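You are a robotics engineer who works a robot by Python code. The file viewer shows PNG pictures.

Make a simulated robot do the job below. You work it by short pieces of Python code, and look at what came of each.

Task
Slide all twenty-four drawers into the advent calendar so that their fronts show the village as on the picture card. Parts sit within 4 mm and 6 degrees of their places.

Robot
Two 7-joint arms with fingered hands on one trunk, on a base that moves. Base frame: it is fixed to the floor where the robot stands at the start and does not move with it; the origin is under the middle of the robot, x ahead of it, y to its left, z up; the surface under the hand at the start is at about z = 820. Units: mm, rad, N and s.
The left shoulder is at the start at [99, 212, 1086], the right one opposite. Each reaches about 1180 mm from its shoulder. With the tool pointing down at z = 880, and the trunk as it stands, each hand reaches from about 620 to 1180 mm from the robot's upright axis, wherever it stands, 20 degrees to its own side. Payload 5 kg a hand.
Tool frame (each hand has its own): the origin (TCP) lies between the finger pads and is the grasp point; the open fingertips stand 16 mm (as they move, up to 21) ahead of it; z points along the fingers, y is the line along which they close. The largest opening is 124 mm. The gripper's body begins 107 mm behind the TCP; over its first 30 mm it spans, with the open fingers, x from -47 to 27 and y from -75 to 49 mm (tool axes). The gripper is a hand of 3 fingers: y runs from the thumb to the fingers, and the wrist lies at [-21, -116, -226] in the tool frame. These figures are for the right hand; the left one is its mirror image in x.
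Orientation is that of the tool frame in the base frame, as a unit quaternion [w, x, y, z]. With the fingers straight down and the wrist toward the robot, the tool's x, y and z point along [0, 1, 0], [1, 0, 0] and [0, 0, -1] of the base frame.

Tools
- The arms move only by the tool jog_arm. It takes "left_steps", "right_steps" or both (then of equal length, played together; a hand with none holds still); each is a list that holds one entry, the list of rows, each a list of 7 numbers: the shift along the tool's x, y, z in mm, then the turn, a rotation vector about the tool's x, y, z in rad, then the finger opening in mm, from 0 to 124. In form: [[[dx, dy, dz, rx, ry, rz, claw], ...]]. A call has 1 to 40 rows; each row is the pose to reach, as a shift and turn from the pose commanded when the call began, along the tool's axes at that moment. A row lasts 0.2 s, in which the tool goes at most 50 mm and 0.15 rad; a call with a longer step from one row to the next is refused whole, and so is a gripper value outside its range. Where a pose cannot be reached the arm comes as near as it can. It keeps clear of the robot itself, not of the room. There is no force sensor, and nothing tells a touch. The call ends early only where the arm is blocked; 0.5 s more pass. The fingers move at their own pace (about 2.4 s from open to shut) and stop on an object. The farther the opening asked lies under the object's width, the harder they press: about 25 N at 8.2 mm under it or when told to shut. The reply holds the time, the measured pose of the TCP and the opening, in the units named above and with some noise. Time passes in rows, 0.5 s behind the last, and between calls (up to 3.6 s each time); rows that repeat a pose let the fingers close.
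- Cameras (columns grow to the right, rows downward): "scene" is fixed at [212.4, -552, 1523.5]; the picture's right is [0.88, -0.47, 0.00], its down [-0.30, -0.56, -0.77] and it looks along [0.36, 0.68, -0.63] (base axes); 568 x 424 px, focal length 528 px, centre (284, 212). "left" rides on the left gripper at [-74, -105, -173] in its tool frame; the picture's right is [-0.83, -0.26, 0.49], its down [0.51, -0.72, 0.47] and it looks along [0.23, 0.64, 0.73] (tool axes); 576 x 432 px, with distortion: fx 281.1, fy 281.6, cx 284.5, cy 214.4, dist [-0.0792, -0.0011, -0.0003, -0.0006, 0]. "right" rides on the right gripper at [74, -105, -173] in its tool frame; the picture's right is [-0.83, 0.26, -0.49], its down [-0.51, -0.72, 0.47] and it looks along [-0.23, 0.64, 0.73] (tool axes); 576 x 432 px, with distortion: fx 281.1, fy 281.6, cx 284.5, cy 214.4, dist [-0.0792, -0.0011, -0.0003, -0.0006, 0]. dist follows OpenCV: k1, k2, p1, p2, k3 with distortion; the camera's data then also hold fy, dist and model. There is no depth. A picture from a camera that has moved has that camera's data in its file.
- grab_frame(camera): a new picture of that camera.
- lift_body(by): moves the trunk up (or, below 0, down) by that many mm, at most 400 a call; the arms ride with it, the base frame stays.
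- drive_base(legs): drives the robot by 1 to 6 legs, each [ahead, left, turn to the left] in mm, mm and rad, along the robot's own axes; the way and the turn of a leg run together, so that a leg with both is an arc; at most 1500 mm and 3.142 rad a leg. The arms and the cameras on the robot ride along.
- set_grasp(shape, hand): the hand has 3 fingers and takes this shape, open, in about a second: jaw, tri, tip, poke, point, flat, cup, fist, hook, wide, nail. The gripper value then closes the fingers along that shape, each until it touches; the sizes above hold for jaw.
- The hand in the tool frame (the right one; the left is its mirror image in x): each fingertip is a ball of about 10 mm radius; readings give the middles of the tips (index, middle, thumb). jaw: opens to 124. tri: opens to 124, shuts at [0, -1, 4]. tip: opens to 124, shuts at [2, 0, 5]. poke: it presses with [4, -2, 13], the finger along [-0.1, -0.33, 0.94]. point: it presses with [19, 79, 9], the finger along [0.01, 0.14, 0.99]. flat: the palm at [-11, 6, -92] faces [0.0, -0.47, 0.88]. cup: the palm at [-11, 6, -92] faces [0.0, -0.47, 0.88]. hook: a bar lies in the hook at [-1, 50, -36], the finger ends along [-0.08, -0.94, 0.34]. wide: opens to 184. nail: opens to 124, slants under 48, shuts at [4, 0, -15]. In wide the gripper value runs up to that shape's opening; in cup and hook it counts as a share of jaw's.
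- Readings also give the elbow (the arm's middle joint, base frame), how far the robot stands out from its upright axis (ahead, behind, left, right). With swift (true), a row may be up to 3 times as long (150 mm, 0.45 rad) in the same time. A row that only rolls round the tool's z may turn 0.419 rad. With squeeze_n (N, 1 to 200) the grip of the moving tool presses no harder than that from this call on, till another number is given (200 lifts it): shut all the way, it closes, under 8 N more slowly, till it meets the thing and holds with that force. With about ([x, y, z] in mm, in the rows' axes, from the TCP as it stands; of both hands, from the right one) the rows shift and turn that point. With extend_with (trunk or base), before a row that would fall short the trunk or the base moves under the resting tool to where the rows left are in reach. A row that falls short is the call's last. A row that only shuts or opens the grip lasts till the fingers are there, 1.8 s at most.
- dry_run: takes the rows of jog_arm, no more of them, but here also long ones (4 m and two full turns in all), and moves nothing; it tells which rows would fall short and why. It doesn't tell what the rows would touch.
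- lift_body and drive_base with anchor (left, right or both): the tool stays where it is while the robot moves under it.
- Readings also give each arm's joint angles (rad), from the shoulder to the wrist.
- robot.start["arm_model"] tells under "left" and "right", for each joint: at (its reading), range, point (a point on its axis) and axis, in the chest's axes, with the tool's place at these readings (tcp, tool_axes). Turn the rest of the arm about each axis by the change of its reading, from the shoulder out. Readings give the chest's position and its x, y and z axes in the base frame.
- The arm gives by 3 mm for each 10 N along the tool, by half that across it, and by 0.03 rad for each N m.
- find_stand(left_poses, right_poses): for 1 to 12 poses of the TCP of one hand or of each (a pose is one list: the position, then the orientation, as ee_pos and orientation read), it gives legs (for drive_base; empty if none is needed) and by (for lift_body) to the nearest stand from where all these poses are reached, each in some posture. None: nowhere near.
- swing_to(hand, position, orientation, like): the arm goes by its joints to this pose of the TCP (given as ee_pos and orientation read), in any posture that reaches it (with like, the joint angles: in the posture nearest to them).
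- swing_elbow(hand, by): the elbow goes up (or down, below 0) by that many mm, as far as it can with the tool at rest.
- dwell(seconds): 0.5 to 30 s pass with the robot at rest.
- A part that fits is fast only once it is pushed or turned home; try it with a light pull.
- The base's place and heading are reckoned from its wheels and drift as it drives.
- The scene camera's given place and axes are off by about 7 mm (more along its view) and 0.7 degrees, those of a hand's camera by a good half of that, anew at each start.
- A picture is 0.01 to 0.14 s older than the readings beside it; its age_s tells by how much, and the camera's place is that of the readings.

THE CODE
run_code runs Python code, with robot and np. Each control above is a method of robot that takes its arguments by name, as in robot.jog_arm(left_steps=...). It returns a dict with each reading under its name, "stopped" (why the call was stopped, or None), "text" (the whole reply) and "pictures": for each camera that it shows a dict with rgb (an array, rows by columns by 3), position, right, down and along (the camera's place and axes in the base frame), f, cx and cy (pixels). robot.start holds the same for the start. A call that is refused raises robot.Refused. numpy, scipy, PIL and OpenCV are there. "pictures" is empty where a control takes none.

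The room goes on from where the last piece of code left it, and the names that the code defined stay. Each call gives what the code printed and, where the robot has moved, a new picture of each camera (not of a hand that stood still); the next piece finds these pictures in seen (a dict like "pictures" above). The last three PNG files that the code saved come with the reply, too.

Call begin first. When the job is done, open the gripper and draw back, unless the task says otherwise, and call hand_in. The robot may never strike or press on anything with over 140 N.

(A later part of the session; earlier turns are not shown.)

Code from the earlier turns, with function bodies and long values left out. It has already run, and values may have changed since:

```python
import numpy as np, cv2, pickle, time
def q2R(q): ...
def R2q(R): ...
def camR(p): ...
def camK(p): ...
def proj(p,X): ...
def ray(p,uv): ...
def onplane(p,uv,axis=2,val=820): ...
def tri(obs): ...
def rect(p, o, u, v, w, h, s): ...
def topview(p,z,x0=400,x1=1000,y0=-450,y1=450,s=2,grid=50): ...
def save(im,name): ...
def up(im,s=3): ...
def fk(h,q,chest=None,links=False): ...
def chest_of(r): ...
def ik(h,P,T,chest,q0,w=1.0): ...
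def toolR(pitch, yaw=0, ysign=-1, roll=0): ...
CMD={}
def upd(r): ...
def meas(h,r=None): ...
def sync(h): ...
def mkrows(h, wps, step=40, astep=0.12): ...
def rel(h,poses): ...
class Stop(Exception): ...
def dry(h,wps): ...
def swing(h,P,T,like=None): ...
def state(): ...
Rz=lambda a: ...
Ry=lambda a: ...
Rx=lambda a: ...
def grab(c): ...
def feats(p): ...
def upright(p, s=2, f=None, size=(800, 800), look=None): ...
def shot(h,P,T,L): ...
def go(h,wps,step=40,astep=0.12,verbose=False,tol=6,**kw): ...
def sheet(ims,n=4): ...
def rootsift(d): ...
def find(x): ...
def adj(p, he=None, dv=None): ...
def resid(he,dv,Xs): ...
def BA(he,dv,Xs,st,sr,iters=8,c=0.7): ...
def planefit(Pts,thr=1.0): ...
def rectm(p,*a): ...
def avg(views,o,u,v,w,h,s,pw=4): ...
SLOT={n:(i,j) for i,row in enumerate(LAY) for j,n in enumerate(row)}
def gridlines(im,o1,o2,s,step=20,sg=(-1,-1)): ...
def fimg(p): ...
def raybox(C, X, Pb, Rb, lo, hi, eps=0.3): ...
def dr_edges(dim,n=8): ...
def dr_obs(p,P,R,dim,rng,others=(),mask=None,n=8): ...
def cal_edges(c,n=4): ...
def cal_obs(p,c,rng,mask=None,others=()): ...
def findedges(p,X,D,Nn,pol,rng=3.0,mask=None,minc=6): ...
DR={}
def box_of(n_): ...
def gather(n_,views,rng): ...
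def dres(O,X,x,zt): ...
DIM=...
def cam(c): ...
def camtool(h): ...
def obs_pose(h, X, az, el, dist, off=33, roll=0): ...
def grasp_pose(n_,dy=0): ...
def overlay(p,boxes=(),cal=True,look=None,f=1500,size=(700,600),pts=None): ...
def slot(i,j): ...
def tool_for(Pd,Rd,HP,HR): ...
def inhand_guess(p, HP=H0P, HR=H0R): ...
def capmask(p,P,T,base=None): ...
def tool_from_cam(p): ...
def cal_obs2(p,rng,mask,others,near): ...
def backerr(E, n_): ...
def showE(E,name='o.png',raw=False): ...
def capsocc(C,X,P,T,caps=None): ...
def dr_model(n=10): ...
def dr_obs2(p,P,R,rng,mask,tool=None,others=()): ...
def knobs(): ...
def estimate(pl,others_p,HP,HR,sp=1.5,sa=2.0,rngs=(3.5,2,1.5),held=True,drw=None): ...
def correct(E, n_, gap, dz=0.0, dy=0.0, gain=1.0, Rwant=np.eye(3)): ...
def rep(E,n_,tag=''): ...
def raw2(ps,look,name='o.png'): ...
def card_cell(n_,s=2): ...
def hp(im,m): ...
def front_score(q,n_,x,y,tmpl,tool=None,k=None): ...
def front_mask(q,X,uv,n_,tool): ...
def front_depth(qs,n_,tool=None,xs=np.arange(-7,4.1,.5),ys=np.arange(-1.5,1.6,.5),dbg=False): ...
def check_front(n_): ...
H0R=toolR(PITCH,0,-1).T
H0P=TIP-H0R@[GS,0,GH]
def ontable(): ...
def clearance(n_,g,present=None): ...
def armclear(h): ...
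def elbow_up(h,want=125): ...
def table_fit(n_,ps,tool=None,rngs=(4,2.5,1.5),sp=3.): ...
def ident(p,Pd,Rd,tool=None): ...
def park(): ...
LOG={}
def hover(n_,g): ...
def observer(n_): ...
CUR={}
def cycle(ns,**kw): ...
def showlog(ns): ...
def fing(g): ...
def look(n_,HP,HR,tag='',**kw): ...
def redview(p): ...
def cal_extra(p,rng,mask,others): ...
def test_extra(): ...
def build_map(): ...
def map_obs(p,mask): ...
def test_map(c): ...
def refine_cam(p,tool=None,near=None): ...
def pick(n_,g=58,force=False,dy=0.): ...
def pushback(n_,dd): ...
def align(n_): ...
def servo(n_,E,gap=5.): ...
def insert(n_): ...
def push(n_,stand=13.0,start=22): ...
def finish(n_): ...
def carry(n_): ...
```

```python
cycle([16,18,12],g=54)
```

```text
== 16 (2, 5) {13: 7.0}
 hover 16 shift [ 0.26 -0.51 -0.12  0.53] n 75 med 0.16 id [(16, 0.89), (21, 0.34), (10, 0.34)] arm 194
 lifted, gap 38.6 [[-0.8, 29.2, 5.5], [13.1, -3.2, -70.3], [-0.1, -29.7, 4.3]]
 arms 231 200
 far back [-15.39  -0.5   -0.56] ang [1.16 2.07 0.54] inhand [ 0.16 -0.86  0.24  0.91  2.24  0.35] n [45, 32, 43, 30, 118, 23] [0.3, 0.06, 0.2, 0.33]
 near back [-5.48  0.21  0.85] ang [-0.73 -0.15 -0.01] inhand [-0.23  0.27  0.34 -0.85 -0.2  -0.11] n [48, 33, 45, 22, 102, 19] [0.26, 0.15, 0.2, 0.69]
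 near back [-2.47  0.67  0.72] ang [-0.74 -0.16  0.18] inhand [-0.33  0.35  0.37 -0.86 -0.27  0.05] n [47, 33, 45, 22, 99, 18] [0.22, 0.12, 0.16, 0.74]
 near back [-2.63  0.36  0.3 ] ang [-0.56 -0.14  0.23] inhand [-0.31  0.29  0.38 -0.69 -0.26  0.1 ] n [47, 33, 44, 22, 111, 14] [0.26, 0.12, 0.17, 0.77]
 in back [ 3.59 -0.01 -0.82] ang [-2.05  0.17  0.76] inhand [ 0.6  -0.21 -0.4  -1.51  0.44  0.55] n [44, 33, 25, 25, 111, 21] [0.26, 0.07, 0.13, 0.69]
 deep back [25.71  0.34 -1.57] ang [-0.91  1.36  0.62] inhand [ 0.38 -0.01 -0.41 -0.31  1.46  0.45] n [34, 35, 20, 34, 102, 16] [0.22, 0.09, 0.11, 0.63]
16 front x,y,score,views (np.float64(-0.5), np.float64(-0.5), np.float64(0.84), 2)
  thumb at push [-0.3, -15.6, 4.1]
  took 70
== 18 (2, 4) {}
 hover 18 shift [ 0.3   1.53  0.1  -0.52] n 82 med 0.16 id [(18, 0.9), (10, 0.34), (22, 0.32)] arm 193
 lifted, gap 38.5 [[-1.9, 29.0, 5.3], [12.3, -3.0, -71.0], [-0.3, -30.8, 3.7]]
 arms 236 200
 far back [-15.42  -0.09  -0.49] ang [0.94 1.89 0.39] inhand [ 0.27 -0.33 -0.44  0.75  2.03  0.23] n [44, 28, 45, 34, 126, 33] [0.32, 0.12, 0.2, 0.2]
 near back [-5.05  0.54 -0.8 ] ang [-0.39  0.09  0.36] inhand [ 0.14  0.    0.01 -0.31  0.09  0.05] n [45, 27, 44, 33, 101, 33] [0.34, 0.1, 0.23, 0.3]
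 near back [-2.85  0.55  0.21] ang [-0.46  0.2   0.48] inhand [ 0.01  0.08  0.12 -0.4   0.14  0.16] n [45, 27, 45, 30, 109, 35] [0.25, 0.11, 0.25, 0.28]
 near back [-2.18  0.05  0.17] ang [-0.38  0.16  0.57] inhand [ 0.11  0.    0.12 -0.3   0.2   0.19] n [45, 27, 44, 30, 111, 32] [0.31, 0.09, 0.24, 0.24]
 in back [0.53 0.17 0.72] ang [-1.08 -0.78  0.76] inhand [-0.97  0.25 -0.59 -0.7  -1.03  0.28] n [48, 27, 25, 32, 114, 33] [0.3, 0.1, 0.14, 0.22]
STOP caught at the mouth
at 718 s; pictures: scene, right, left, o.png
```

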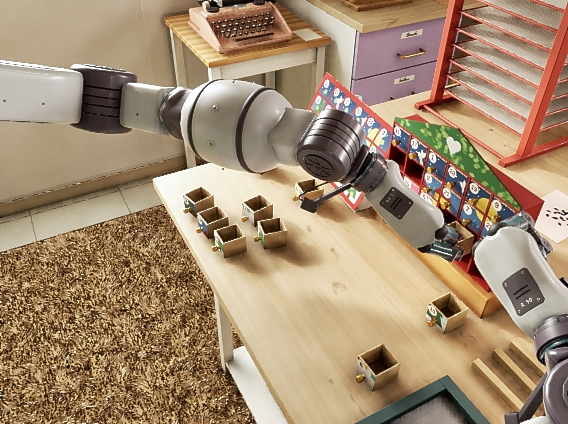

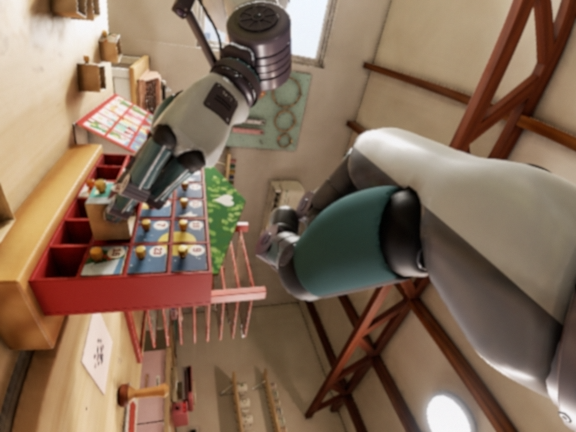

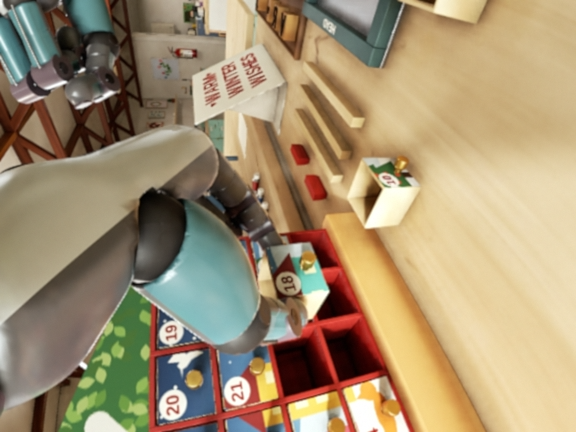

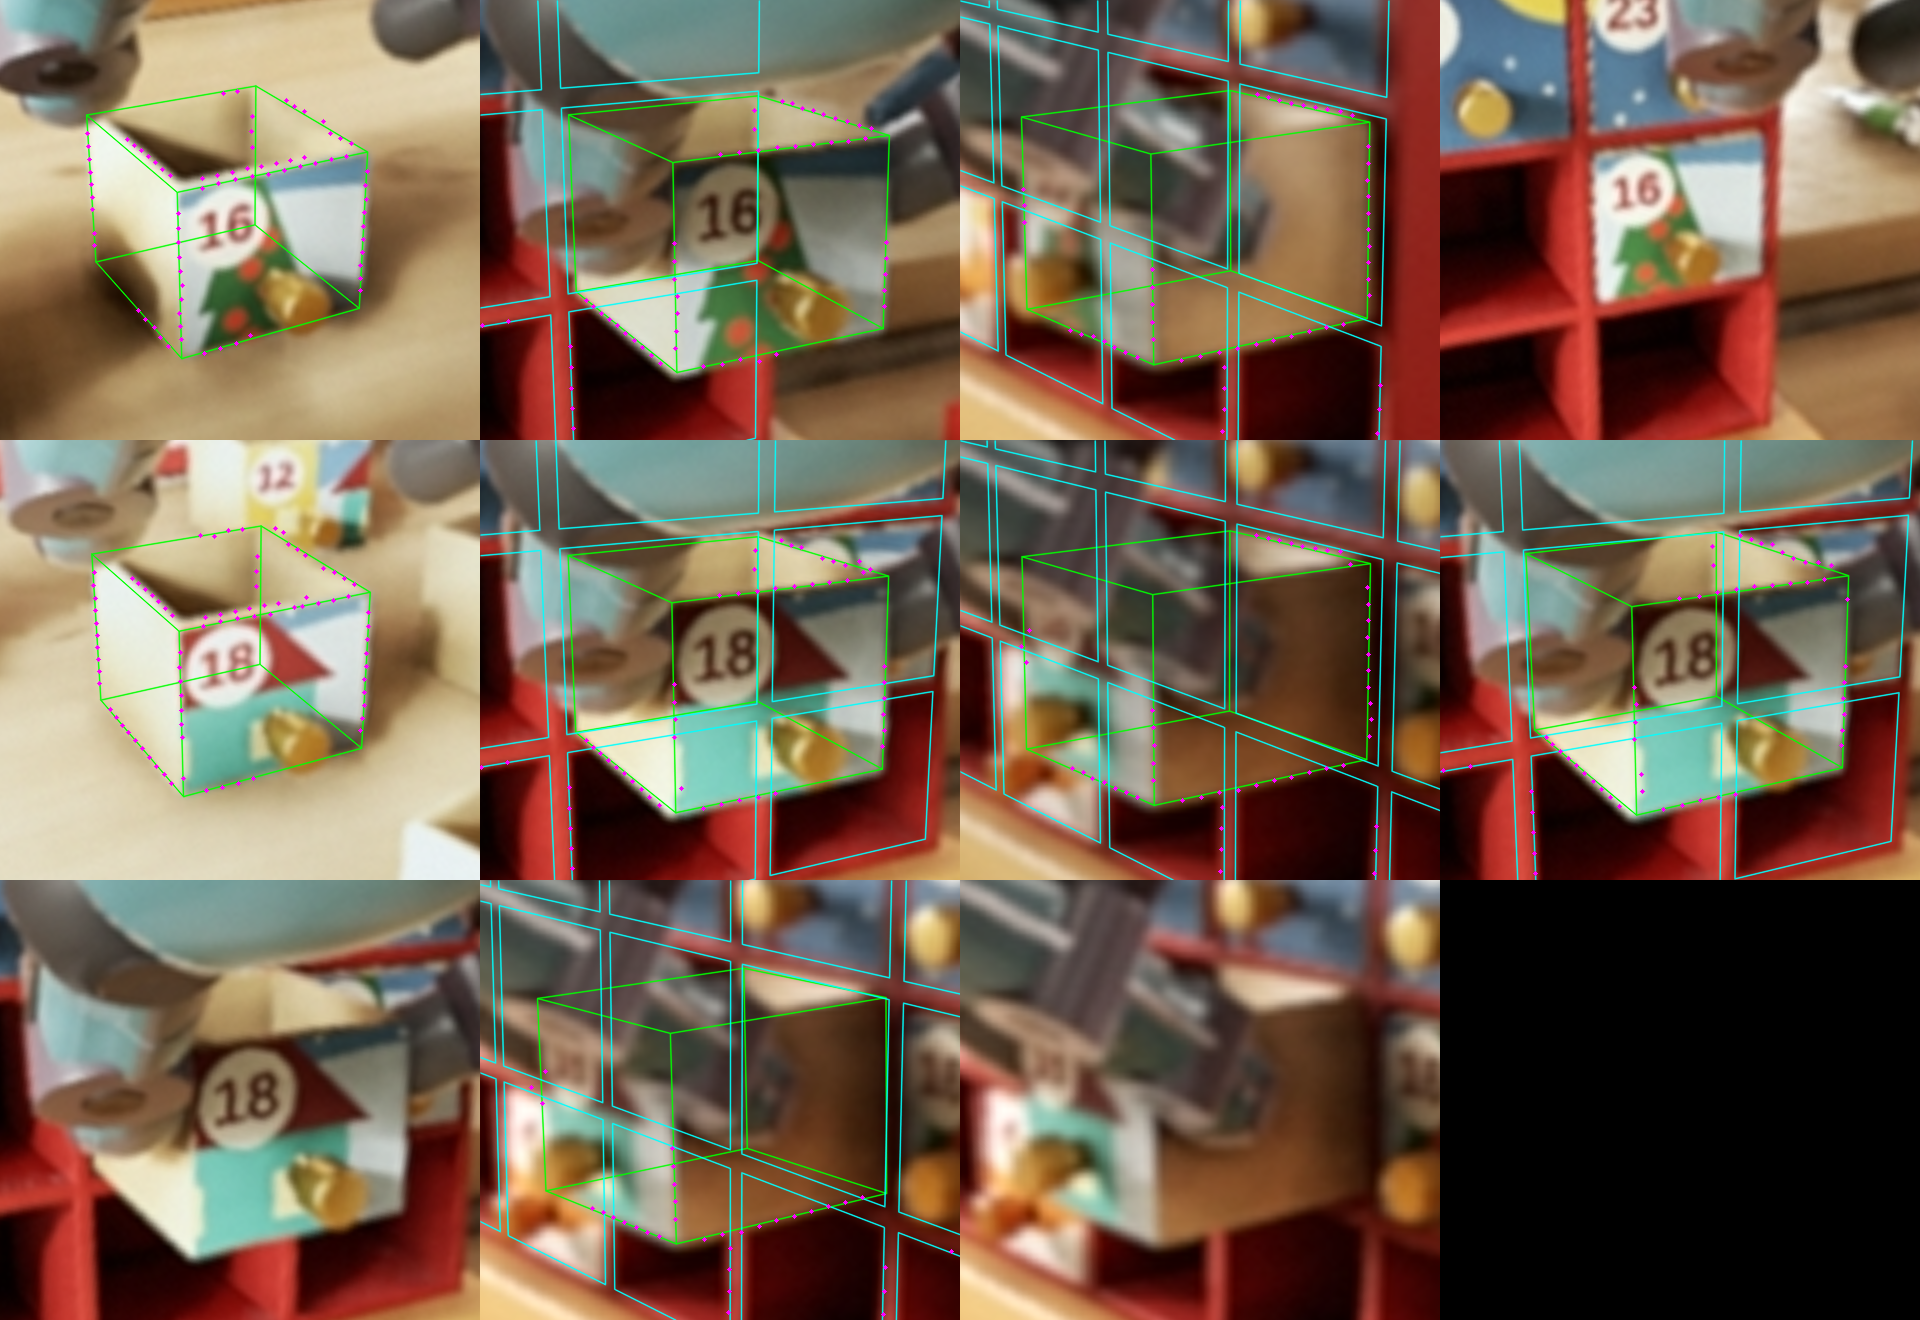

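```python
n=18; E=look(n,*CUR['H'],' again',sp=2,sa=3,rngs=(3.5,2,1.5)); LOG[n]=LOG[n][:1]
DZ=-0.1
try:
    servo(n,E,2.5); insert(n); finish(n)
except Stop as e: print('STOP',e)
showlog([n])
```

```text
again back [-5.87  0.53  1.21] ang [-0.27 -0.39  0.6 ] inhand [-0.46  0.21 -0.04  0.11 -0.52  0.06] n [45, 27, 44, 33, 122, 30] [0.34, 0.13, 0.19, 0.22]
 near back [-2.36  0.01 -0.7 ] ang [-0.01  0.02 -0.22] inhand [-0.26  0.16  0.12  0.01 -0.12  0.03] n [45, 27, 44, 27, 113, 34] [0.31, 0.13, 0.27, 0.21]
 near back [-2.48  0.08 -0.57] ang [-0.13 -0.01 -0.2 ] inhand [-0.3   0.19  0.16 -0.1  -0.14  0.05] n [45, 27, 44, 27, 118, 35] [0.31, 0.14, 0.23, 0.25]
 near back [-2.5  -0.02  0.3 ] ang [-0.07  0.07 -0.22] inhand [-0.06  0.04  0.02 -0.06 -0.03 -0.03] n [46, 27, 44, 30, 105, 34] [0.34, 0.1, 0.24, 0.2]
   (settling [ 1.7  0.  -1.1] )
 in back [ 3.82 -0.24 -0.7 ] ang [-0.17  1.03  0.02] inhand [-0.19  0.3   0.09 -0.15  0.9   0.23] n [46, 28, 26, 32, 99, 28] [0.3, 0.12, 0.16, 0.26]
 deep back [23.49  0.21 -1.4 ] ang [0.01 1.99 0.47] inhand [-0.08  0.19 -0.1   0.03  1.82  0.7 ] n [37, 29, 21, 37, 103, 29] [0.15, 0.15, 0.16, 0.17]
18 front x,y,score,views (np.float64(-1.5), np.float64(0.0), np.float64(0.87), 2)
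  thumb at push [0.2, -15.5, 2.6]
18 front x,y,score,views (np.float64(-0.5), np.float64(0.5), np.float64(0.87), 2)
  thumb at push [-1.1, -14.9, 3.3]
at 742 s; pictures: scene, left, o.png
```

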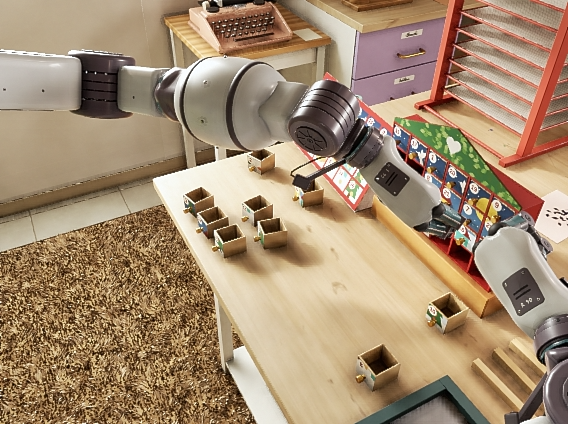

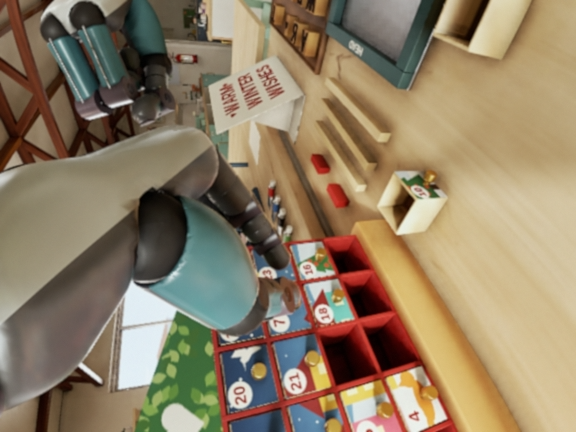

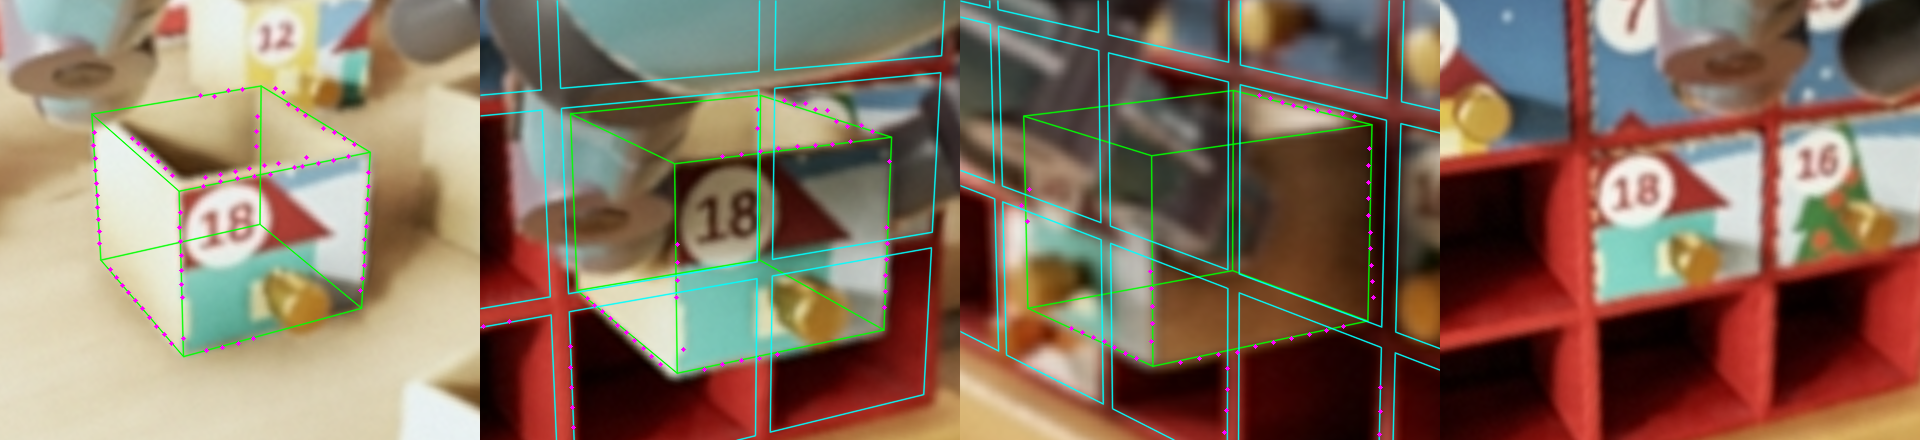

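```python
DZ=0.05
cycle([12,10,6],g=56)
```

```text
== 12 (2, 3) {}
 hover 12 shift [ 0.   -1.82 -0.14  0.77] n 83 med 0.16 id [(12, 0.88), (22, 0.34), (14, 0.29)] arm 195
 lifted, gap 38.1 [[-1.1, 28.1, 5.1], [12.4, -2.5, -70.7], [0.0, -31.5, 3.7]]
 arms 242 194
 far back [-16.2    1.26  -0.12] ang [-0.15  1.53 -0.58] inhand [-0.67  0.93  0.73 -0.13  1.46 -0.64] n [47, 10, 44, 39, 99, 46] [0.21, 0.14, 0.22, 0.18]
 near back [-5.42 -0.62 -0.26] ang [-0.04 -0.11 -0.16] inhand [ 0.66 -0.28 -0.33 -0.4   0.01 -0.14] n [43, 16, 42, 33, 104, 51] [0.19, 0.16, 0.2, 0.23]
 near back [-2.78  0.22 -0.24] ang [ 0.09 -0.23  0.02] inhand [ 0.61 -0.28 -0.32 -0.28 -0.06  0.03] n [42, 16, 41, 27, 110, 52] [0.2, 0.12, 0.21, 0.15]
 in back [ 4.36 -0.39 -0.84] ang [-0.54  0.61 -0.18] inhand [-0.19  0.28  0.24 -0.59  0.78 -0.14] n [46, 22, 24, 31, 102, 55] [0.27, 0.31, 0.17, 0.2]
 deep back [24.26  0.   -1.02] ang [-0.27  1.18  0.  ] inhand [ 0.49 -0.1  -0.33 -0.35  1.37 -0.02] n [34, 21, 21, 38, 84, 47] [0.15, 0.08, 0.26, 0.31]
12 front x,y,score,views (np.float64(-0.5), np.float64(0.5), np.float64(0.87), 2)
  thumb at push [-0.6, -15.9, 3.5]
  took 72
== 10 (3, 5) {}
 hover 10 shift [-0.38 -0.83  0.04 -0.01] n 86 med 0.18 id [(10, 0.89), (20, 0.4), (17, 0.38)] arm 186
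 lifted, gap 38.7 [[-1.2, 29.8, 5.4], [12.1, -3.5, -70.4], [-0.3, -29.1, 4.2]]
 arms 213 169
 far back [-16.77   0.39  -1.84] ang [0.4  1.84 1.36] inhand [-1.31 -1.18 -0.72  0.22  2.03  1.07] n [49, 11, 43, 13, 91, 14] [0.32, 0.61, 0.25, 0.15]
 near back [-4.86 -0.31 -0.39] ang [-1.08  0.54  0.11] inhand [ 0.54 -0.23 -0.07 -1.06  0.47  0.04] n [49, 11, 40, 3, 78, 18] [0.3, 0.18, 0.19, 0.62]
 near back [-2.06  0.19 -0.09] ang [ 0.36 -0.18  0.3 ] inhand [ 0.32 -0.17  0.09 -0.49  0.17  0.27] n [49, 11, 43, 0, 73, 19] [0.36, 0.35, 0.18, None]
 in back [ 3.51 -0.01 -0.64] ang [-0.02  0.12  0.38] inhand [ 0.15 -0.01 -0.06 -0.43  0.44  0.05] n [48, 11, 23, 0, 76, 19] [0.3, 0.12, 0.16, None]
 deep back [23.45  0.13 -2.51] ang [0.29 1.75 0.66] inhand [ 1.12 -0.45 -0.6  -0.03  1.95  0.28] n [35, 13, 21, 2, 70, 15] [0.37, 0.31, 0.16, 0.8]
10 front x,y,score,views (np.float64(-1.0), np.float64(0.0), np.float64(0.83), 2)
  thumb at push [-0.5, -16.3, 2.6]
  took 65
== 6 (3, 3) {}
 hover 6 shift [-1.23 -0.01 -0.05  0.37] n 79 med 0.16 id [(6, 0.71), (5, 0.35), (9, 0.29)] arm 181
 lifted, gap 38.2 [[-1.1, 28.6, 5.1], [12.3, -3.6, -69.7], [0.1, -30.7, 3.9]]
 arms 214 164
 far back [-16.85   0.79  -2.37] ang [1.13 1.48 1.2 ] inhand [-1.73  0.79 -1.06  0.89  1.67  0.83] n [49, 1, 44, 27, 77, 24] [0.2, 0.46, 0.17, 0.13]
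 near back [-4.75  0.6   0.09] ang [-0.51 -0.05 -0.22] inhand [ 0.59 -0.33 -0.33 -0.3  -0.15 -0.14] n [48, 5, 46, 16, 76, 28] [0.2, 0.09, 0.13, 0.14]
 near back [-3.13 -0.42 -0.23] ang [-0.5   0.02  0.01] inhand [ 0.77 -0.45 -0.35 -0.34 -0.1   0.08] n [47, 5, 45, 13, 70, 29] [0.17, 0.1, 0.13, 0.1]
 in back [ 3.85 -0.36 -0.64] ang [-1.35  0.65 -0.54] inhand [-0.36  0.18  0.31 -0.86  0.71 -0.45] n [48, 8, 27, 12, 73, 29] [0.19, 0.1, 0.09, 0.03]
 deep back [23.19 -0.33 -0.3 ] ang [-1.62 -0.54 -0.68] inhand [-0.34 -0.11 -0.14 -1.07 -0.56 -0.59] n [40, 4, 23, 14, 62, 28] [0.21, 0.55, 0.05, 0.2]
6 front x,y,score,views (np.float64(0.0), np.float64(-0.5), np.float64(0.8), 2)
  thumb at push [0.4, -15.8, 3.0]
  took 62
at 843 s; pictures: scene, right, left, o.png
```

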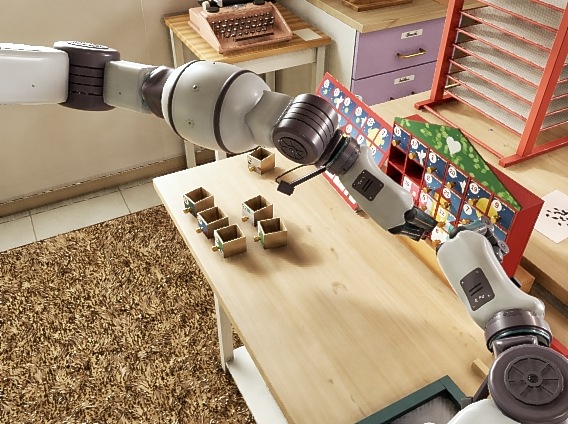

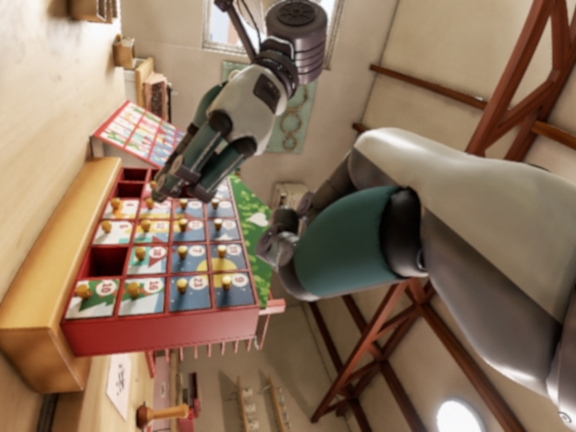

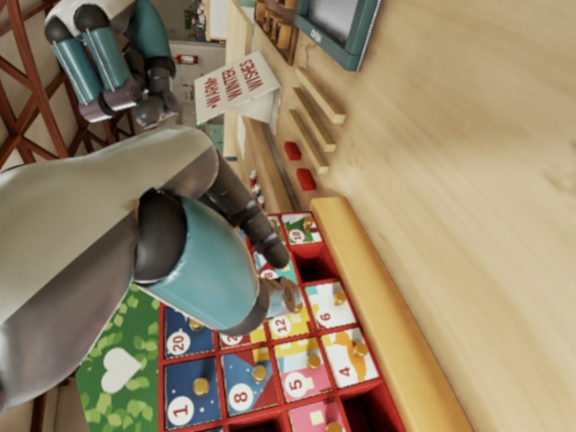

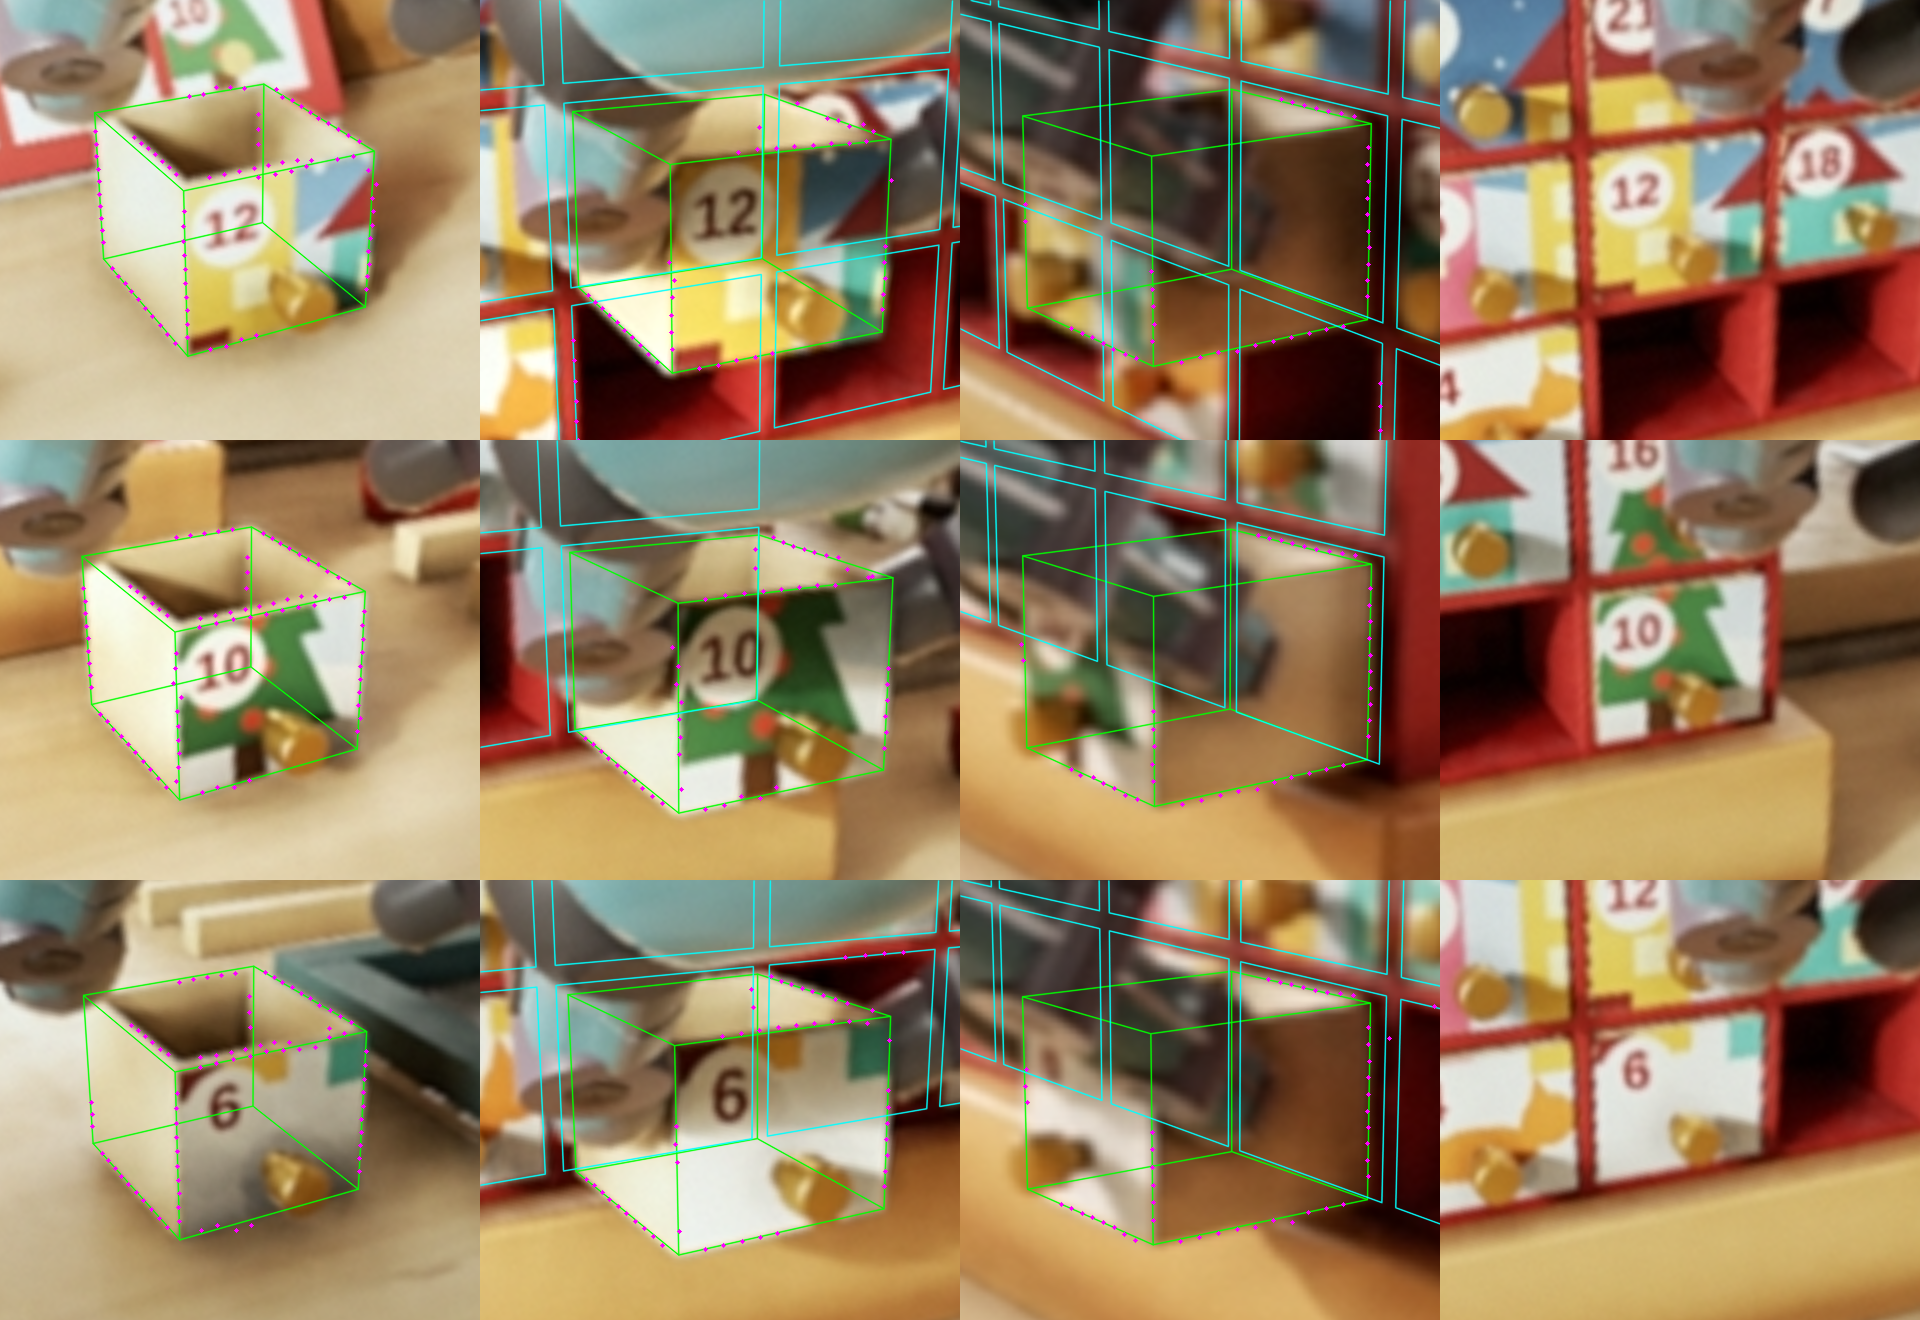

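```python
try:
    pushback(13,26); print(DR[13],clearance(14,52),clearance(13,52))
    if min(clearance(14,52).values(),default=9)>0: cycle([14,13],g=52)
except Stop as e: print('STOP',e); showlog([13])
```

```text
hover 13 shift [-0.33 -0.11 -0.15 -0.07] n 75 med 0.18 id [(13, 0.82), (23, 0.44), (22, 0.43)] arm 194
 hover 13 shift [-2.39  1.04 -2.42 -0.37] n 77 med 0.17 id [(13, 0.84), (23, 0.43), (22, 0.38)] arm 194
[559.97 135.78 -13.3 ] {} {14: -3.7}
== 14 (3, 4) {}
 hover 14 shift [ 0.38 -0.33  0.23  0.32] n 77 med 0.13 id [(14, 0.74), (24, 0.38), (23, 0.38)] arm 200
 lifted, gap 37.8 [[-1.2, 29.1, 5.1], [13.1, -2.5, -71.2], [-0.6, -29.4, 4.4]]
 arms 214 166
 far back [-16.85   0.32   0.39] ang [0.76 1.13 1.21] inhand [-1.54  0.09  1.44  0.58  1.49  0.79] n [45, 0, 42, 8, 81, 19] [0.21, None, 0.21, 0.14]
 near back [-4.3  -0.01 -0.03] ang [-0.75  0.08 -0.12] inhand [ 0.56 -0.25 -0.13 -0.59 -0.12  0.02] n [47, 0, 45, 1, 76, 23] [0.27, None, 0.16, 0.12]
 near back [-2.78  0.08  0.04] ang [-0.75 -0.04 -0.13] inhand [ 0.12 -0.03  0.04 -0.64 -0.17  0.04] n [46, 0, 43, 1, 80, 22] [0.22, None, 0.11, 0.29]
 in back [ 3.2  -0.5  -0.15] ang [-0.55  0.92 -0.68] inhand [ 0.31 -0.22 -0.1   0.15  0.95 -0.53] n [44, 0, 25, 0, 78, 19] [0.23, None, 0.12, None]
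 deep back [23.3   0.45 -1.3 ] ang [-0.9   1.25 -0.2 ] inhand [ 0.88 -0.36 -0.33 -0.16  1.24 -0.03] n [37, 0, 21, 1, 72, 22] [0.23, None, 0.13, 0.72]
14 front x,y,score,views (np.float64(0.0), np.float64(0.0), np.float64(0.73), 2)
  thumb at push [-0.2, -16.2, 2.6]
  took 60
== 13 (2, 0) {}
 hover 13 shift [-0.74 -0.55 -0.31 -0.38] n 76 med 0.19 id [(13, 0.88), (23, 0.44), (22, 0.39)] arm 192
 lifted, gap 41.5 [[-0.5, 28.1, 5.0], [12.2, -3.6, -71.8], [0.6, -30.3, 3.4]]
 arms 258 183
 far back [-17.47   1.07  -1.64] ang [0.19 1.32 0.26] inhand [-1.57  0.53 -1.04  0.07  1.52 -0.21] n [45, 6, 45, 53, 117, 74] [0.22, 0.13, 0.28, 0.13]
 near back [-5.12 -0.06 -0.77] ang [-0.03  0.45 -0.26] inhand [ 0.32 -0.12 -0.06 -0.25  0.25 -0.04] n [46, 6, 44, 45, 108, 88] [0.19, 0.12, 0.23, 0.16]
 near back [-2.7  -0.06  0.14] ang [-0.07  0.45 -0.18] inhand [ 0.13 -0.01  0.08 -0.27  0.18  0.06] n [47, 6, 43, 37, 112, 79] [0.21, 0.06, 0.17, 0.15]
 in back [ 3.96 -0.28 -0.65] ang [ 0.04  1.44 -0.54] inhand [ 0.12 -0.1  -0.03  0.1   0.95 -0.35] n [42, 6, 27, 35, 103, 88] [0.25, 0.15, 0.14, 0.14]
 deep back [23.15 -0.72 -1.23] ang [-0.63  1.87 -0.78] inhand [ 0.81 -0.37 -0.57 -0.56  1.47 -0.63] n [32, 9, 21, 27, 89, 110] [0.17, 0.14, 0.11, 0.16]
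13 front x,y,score,views (np.float64(-0.5), np.float64(0.0), np.float64(0.82), 2)
  thumb at push [-0.6, -16.4, 2.8]
  took 75
at 925 s; pictures: scene, right, left, o.png
```

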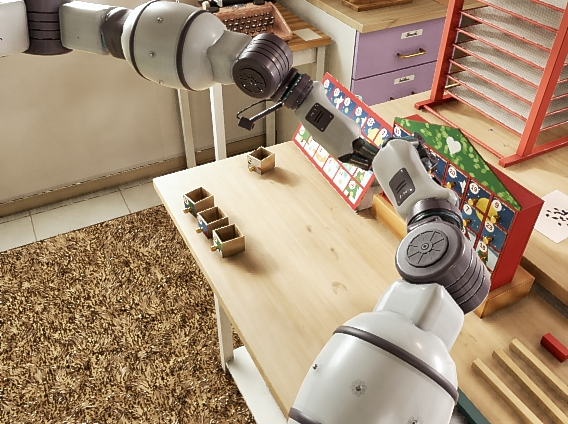

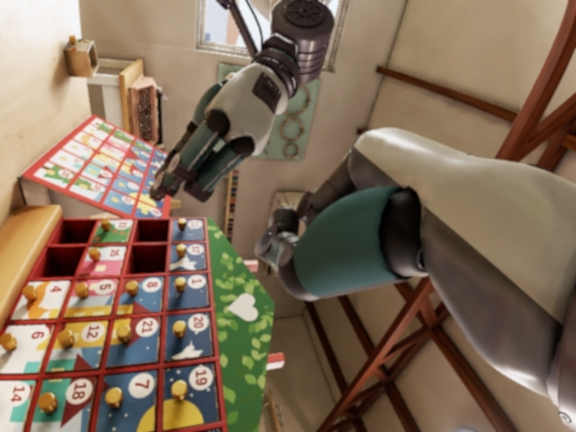

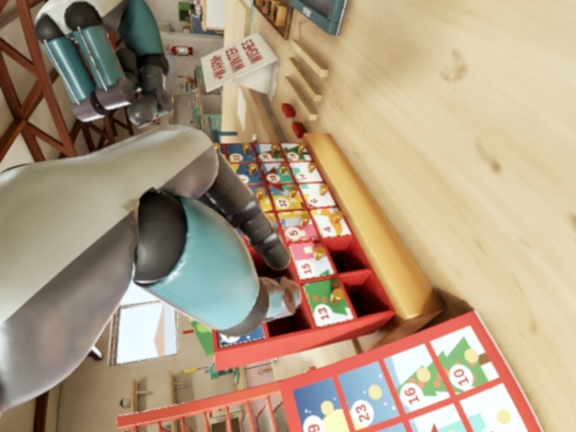

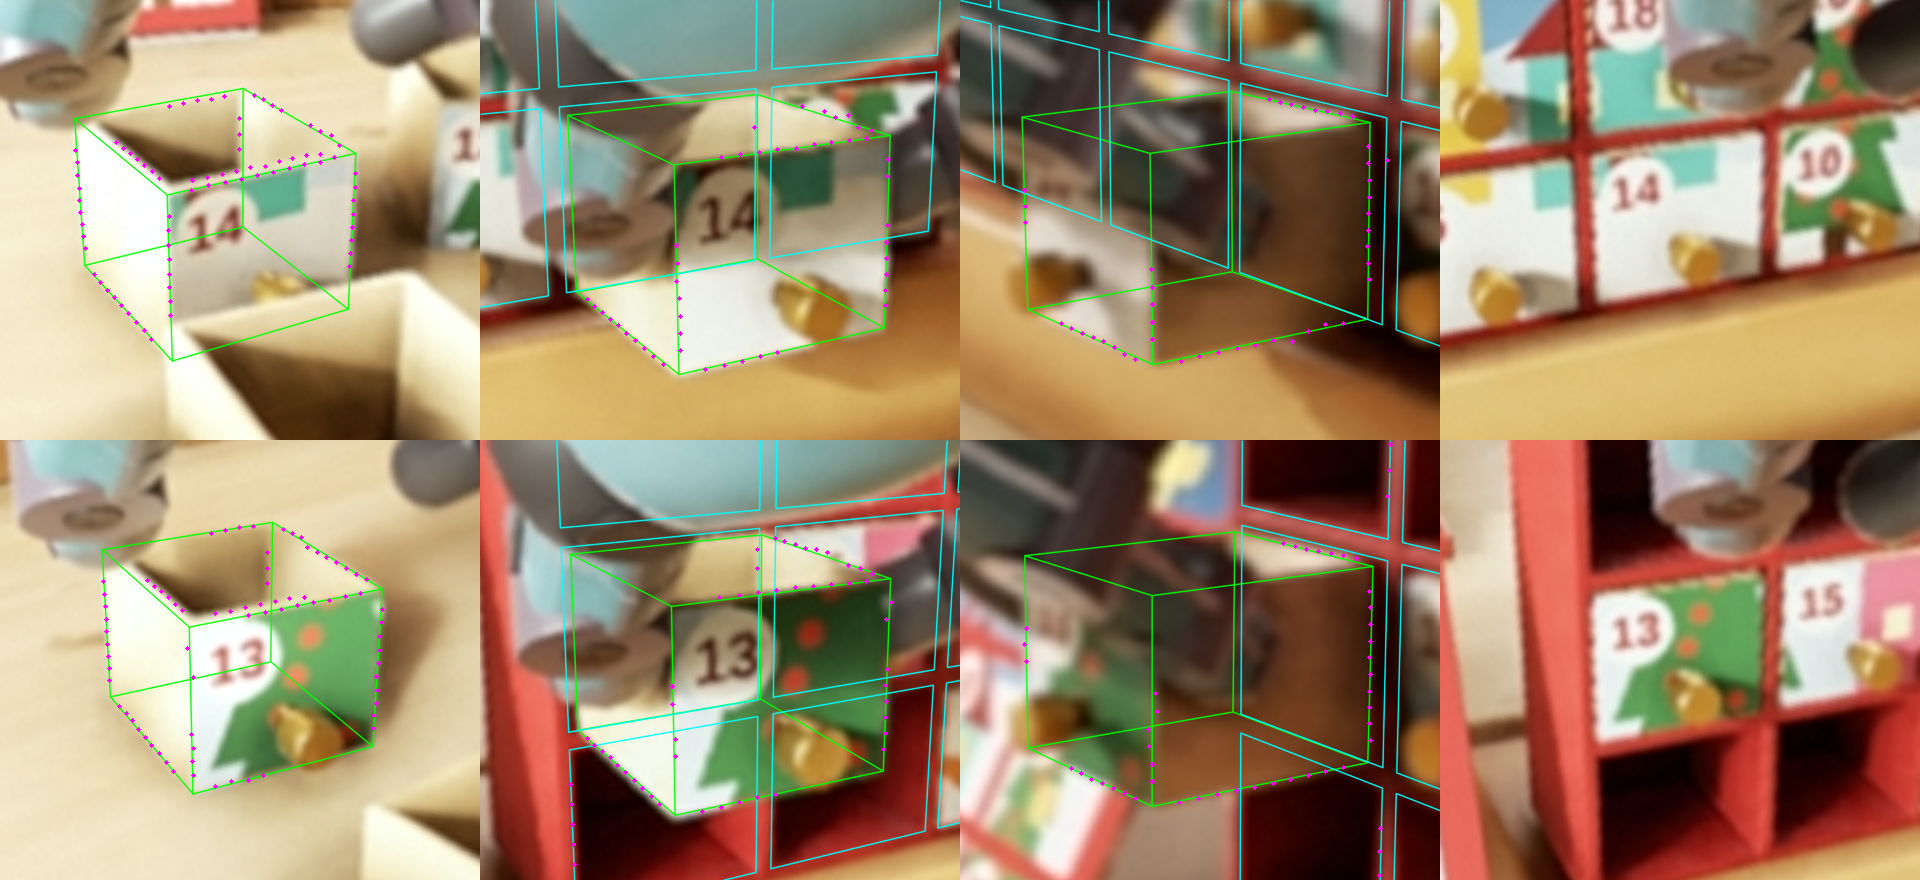

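```python
park()
Pg,Tg=grasp_pose(24); P=CMD['left'][0]
t=dry('left',[([690,P[1],1000],None,None),(Pg+[-15,0,95],Tg,None),(Pg+[-28,0,35],Tg,None),(Pg+[-28,0,0],Tg,None)])['text']; print(t)
if t.startswith('every'):
    try:
        pushback(24,32); print(DR[24],[(k,clearance(k,52)) for k in ontable()])
    except Stop as e: print('STOP',e)
    showlog([24])
```

```text
every row is in reach
left fingertips at the last pose, as now bent (base frame): [[425.0, 204.0, 845.0], [389.0, 221.0, 898.0], [423.0, 235.0, 849.0]]
 hover 24 shift [-0.09 -0.72  0.57 -0.4 ] n 81 med 0.16 id [(24, 0.87), (23, 0.65), (11, 0.56)] arm 237
 hover 24 shift [-0.81 -0.13 -3.43  0.54] n 72 med 0.23 id [(24, 0.81), (23, 0.61), (11, 0.53)] arm 221
[476.91 219.8    1.91] [(3, {}), (24, {3: -5.1, 22: -8.0}), (22, {24: 5.1}), (2, {})]
at 941 s; pictures: scene, right, left, o.png
```

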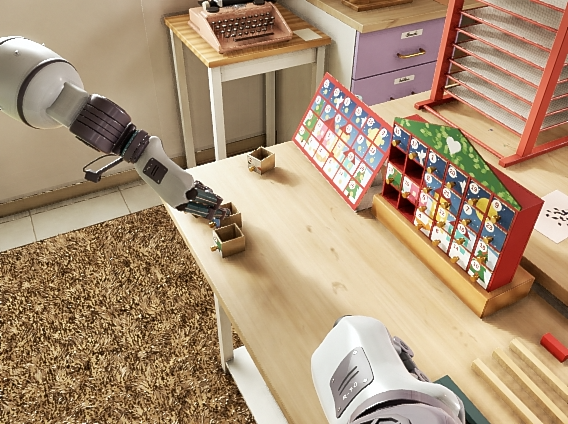

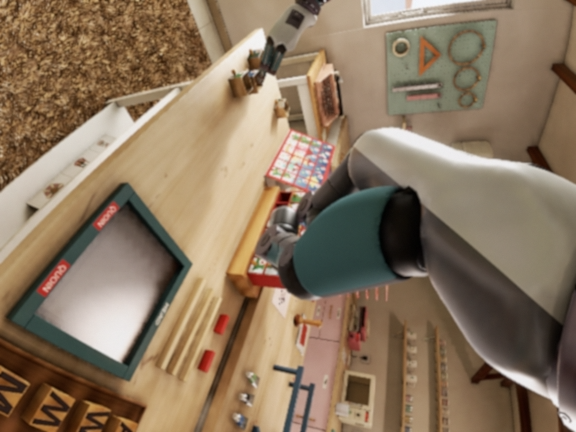

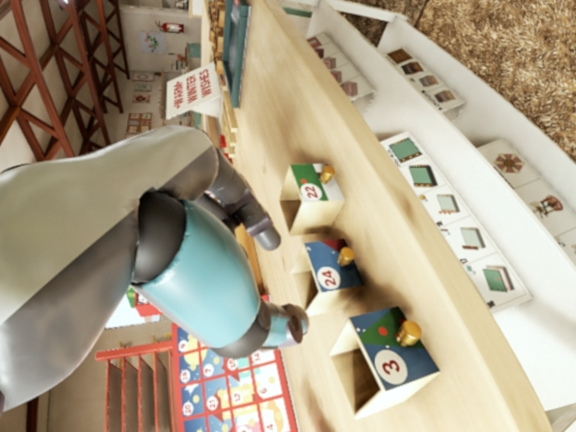

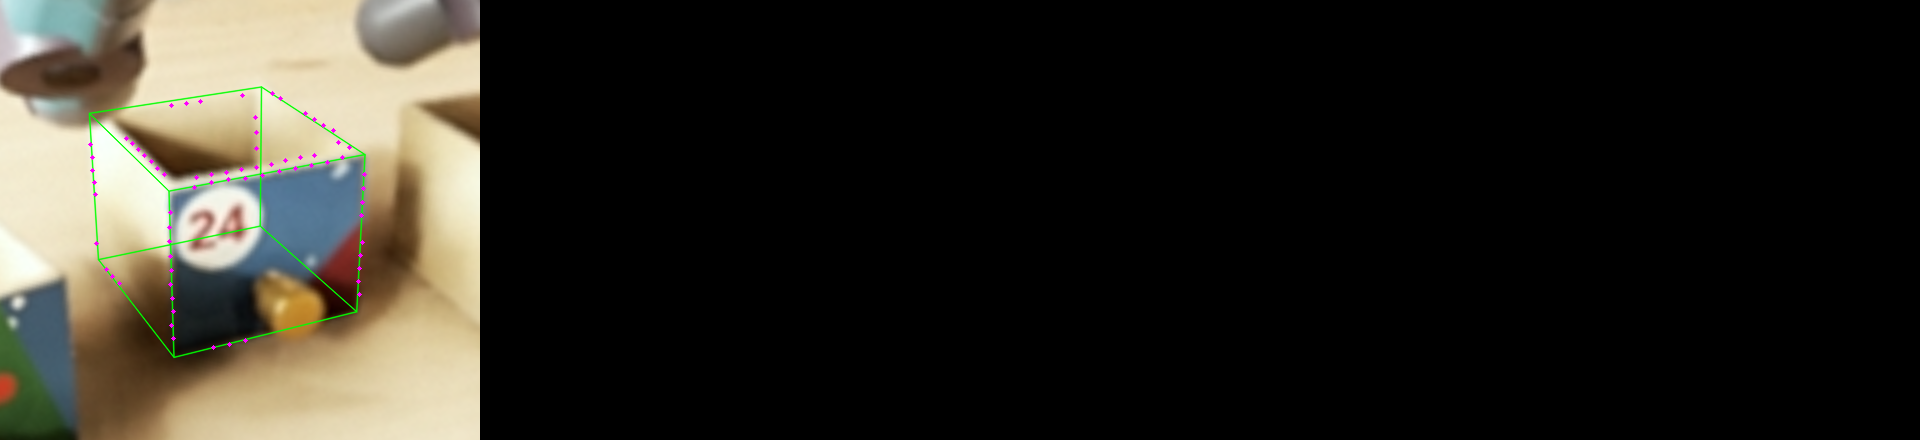

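```python
cycle([3,22],g=52)
```

```text
== 3 (1, 0) {}
 hover 3 shift [-2.35  1.94  2.59 -0.28] n 81 med 0.1 id [(3, 0.84), (1, 0.53), (11, 0.46)] arm 241
 lifted, gap 41.0 [[-1.7, 28.3, 5.0], [13.1, -3.1, -71.0], [0.4, -30.6, 2.4]]
 arms 300 209
 far back [-17.56   1.55  -1.25] ang [0.74 1.02 0.28] inhand [-0.84  0.23 -0.44  0.8   1.26 -0.  ] n [47, 15, 42, 41, 147, 98] [0.22, 0.13, 0.19, 0.09]
 near back [-5.15 -0.2   0.87] ang [-0.14  0.25 -0.  ] inhand [ 0.01  0.08 -0.16 -0.6  -0.11 -0.28] n [49, 21, 44, 32, 139, 123] [0.19, 0.19, 0.2, 0.12]
 near back [-2.98 -0.11 -0.17] ang [0.06 0.04 0.24] inhand [ 0.03  0.04 -0.05 -0.4  -0.12 -0.03] n [49, 19, 42, 29, 139, 122] [0.19, 0.13, 0.14, 0.05]
 in back [ 4.17  0.25 -0.75] ang [0.74 0.72 0.13] inhand [-0.03 -0.11  0.17  0.74  0.56 -0.08] n [45, 22, 25, 29, 134, 141] [0.26, 0.11, 0.21, 0.06]
 deep back [23.54  0.18 -0.69] ang [0.34 0.92 0.26] inhand [-0.24  0.15 -0.02  0.35  0.71  0.09] n [39, 20, 21, 29, 132, 156] [0.19, 0.15, 0.22, 0.12]
3 front x,y,score,views (np.float64(-0.5), np.float64(0.0), np.float64(0.85), 2)
  thumb at push [-0.2, -15.8, 3.6]
  took 67
== 22 (3, 0) {24: 5.1}
 hover 22 shift [-2.38  1.46  0.82  0.23] n 82 med 0.21 id [(22, 0.86), (23, 0.5), (19, 0.41)] arm 225
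 lifted, gap 39.4 [[-1.6, 29.2, 5.3], [13.3, -2.9, -70.3], [0.1, -30.8, 2.6]]
 arms 215 160
 far back [-17.24   1.15  -0.4 ] ang [0.03 1.64 0.67] inhand [-1.03  0.1  -0.16  0.05  1.84  0.62] n [45, 0, 41, 30, 68, 30] [0.22, None, 0.19, 0.14]
 near back [-5.18  0.   -0.28] ang [0.31 0.05 0.33] inhand [-0.24  0.06  0.08  0.2  -0.14  0.14] n [46, 0, 43, 26, 55, 36] [0.24, None, 0.13, 0.08]
 near back [-3.38 -0.04  0.04] ang [ 0.22 -0.02  0.67] inhand [-0.11 -0.    0.03  0.03 -0.23  0.44] n [45, 0, 43, 19, 59, 36] [0.21, None, 0.1, 0.22]
 in back [ 4.15  0.38 -0.95] ang [-0.39  0.36  0.7 ] inhand [-0.51  0.13 -0.23 -0.55  0.43  0.06] n [45, 4, 25, 18, 54, 44] [0.19, 0.05, 0.1, 0.16]
   (settling [-0.4  0.  -0.3] )
 deep back [22.4   1.29 -1.04] ang [0.6  1.36 1.28] inhand [-0.39 -0.04 -0.03  0.43  1.39  0.69] n [38, 3, 23, 18, 48, 53] [0.21, 0.14, 0.13, 0.09]
22 front x,y,score,views (np.float64(-0.5), np.float64(0.0), np.float64(0.87), 2)
  thumb at push [-0.2, -16.3, 3.2]
  took 67
at 1010 s; pictures: scene, right, left, o.png
```

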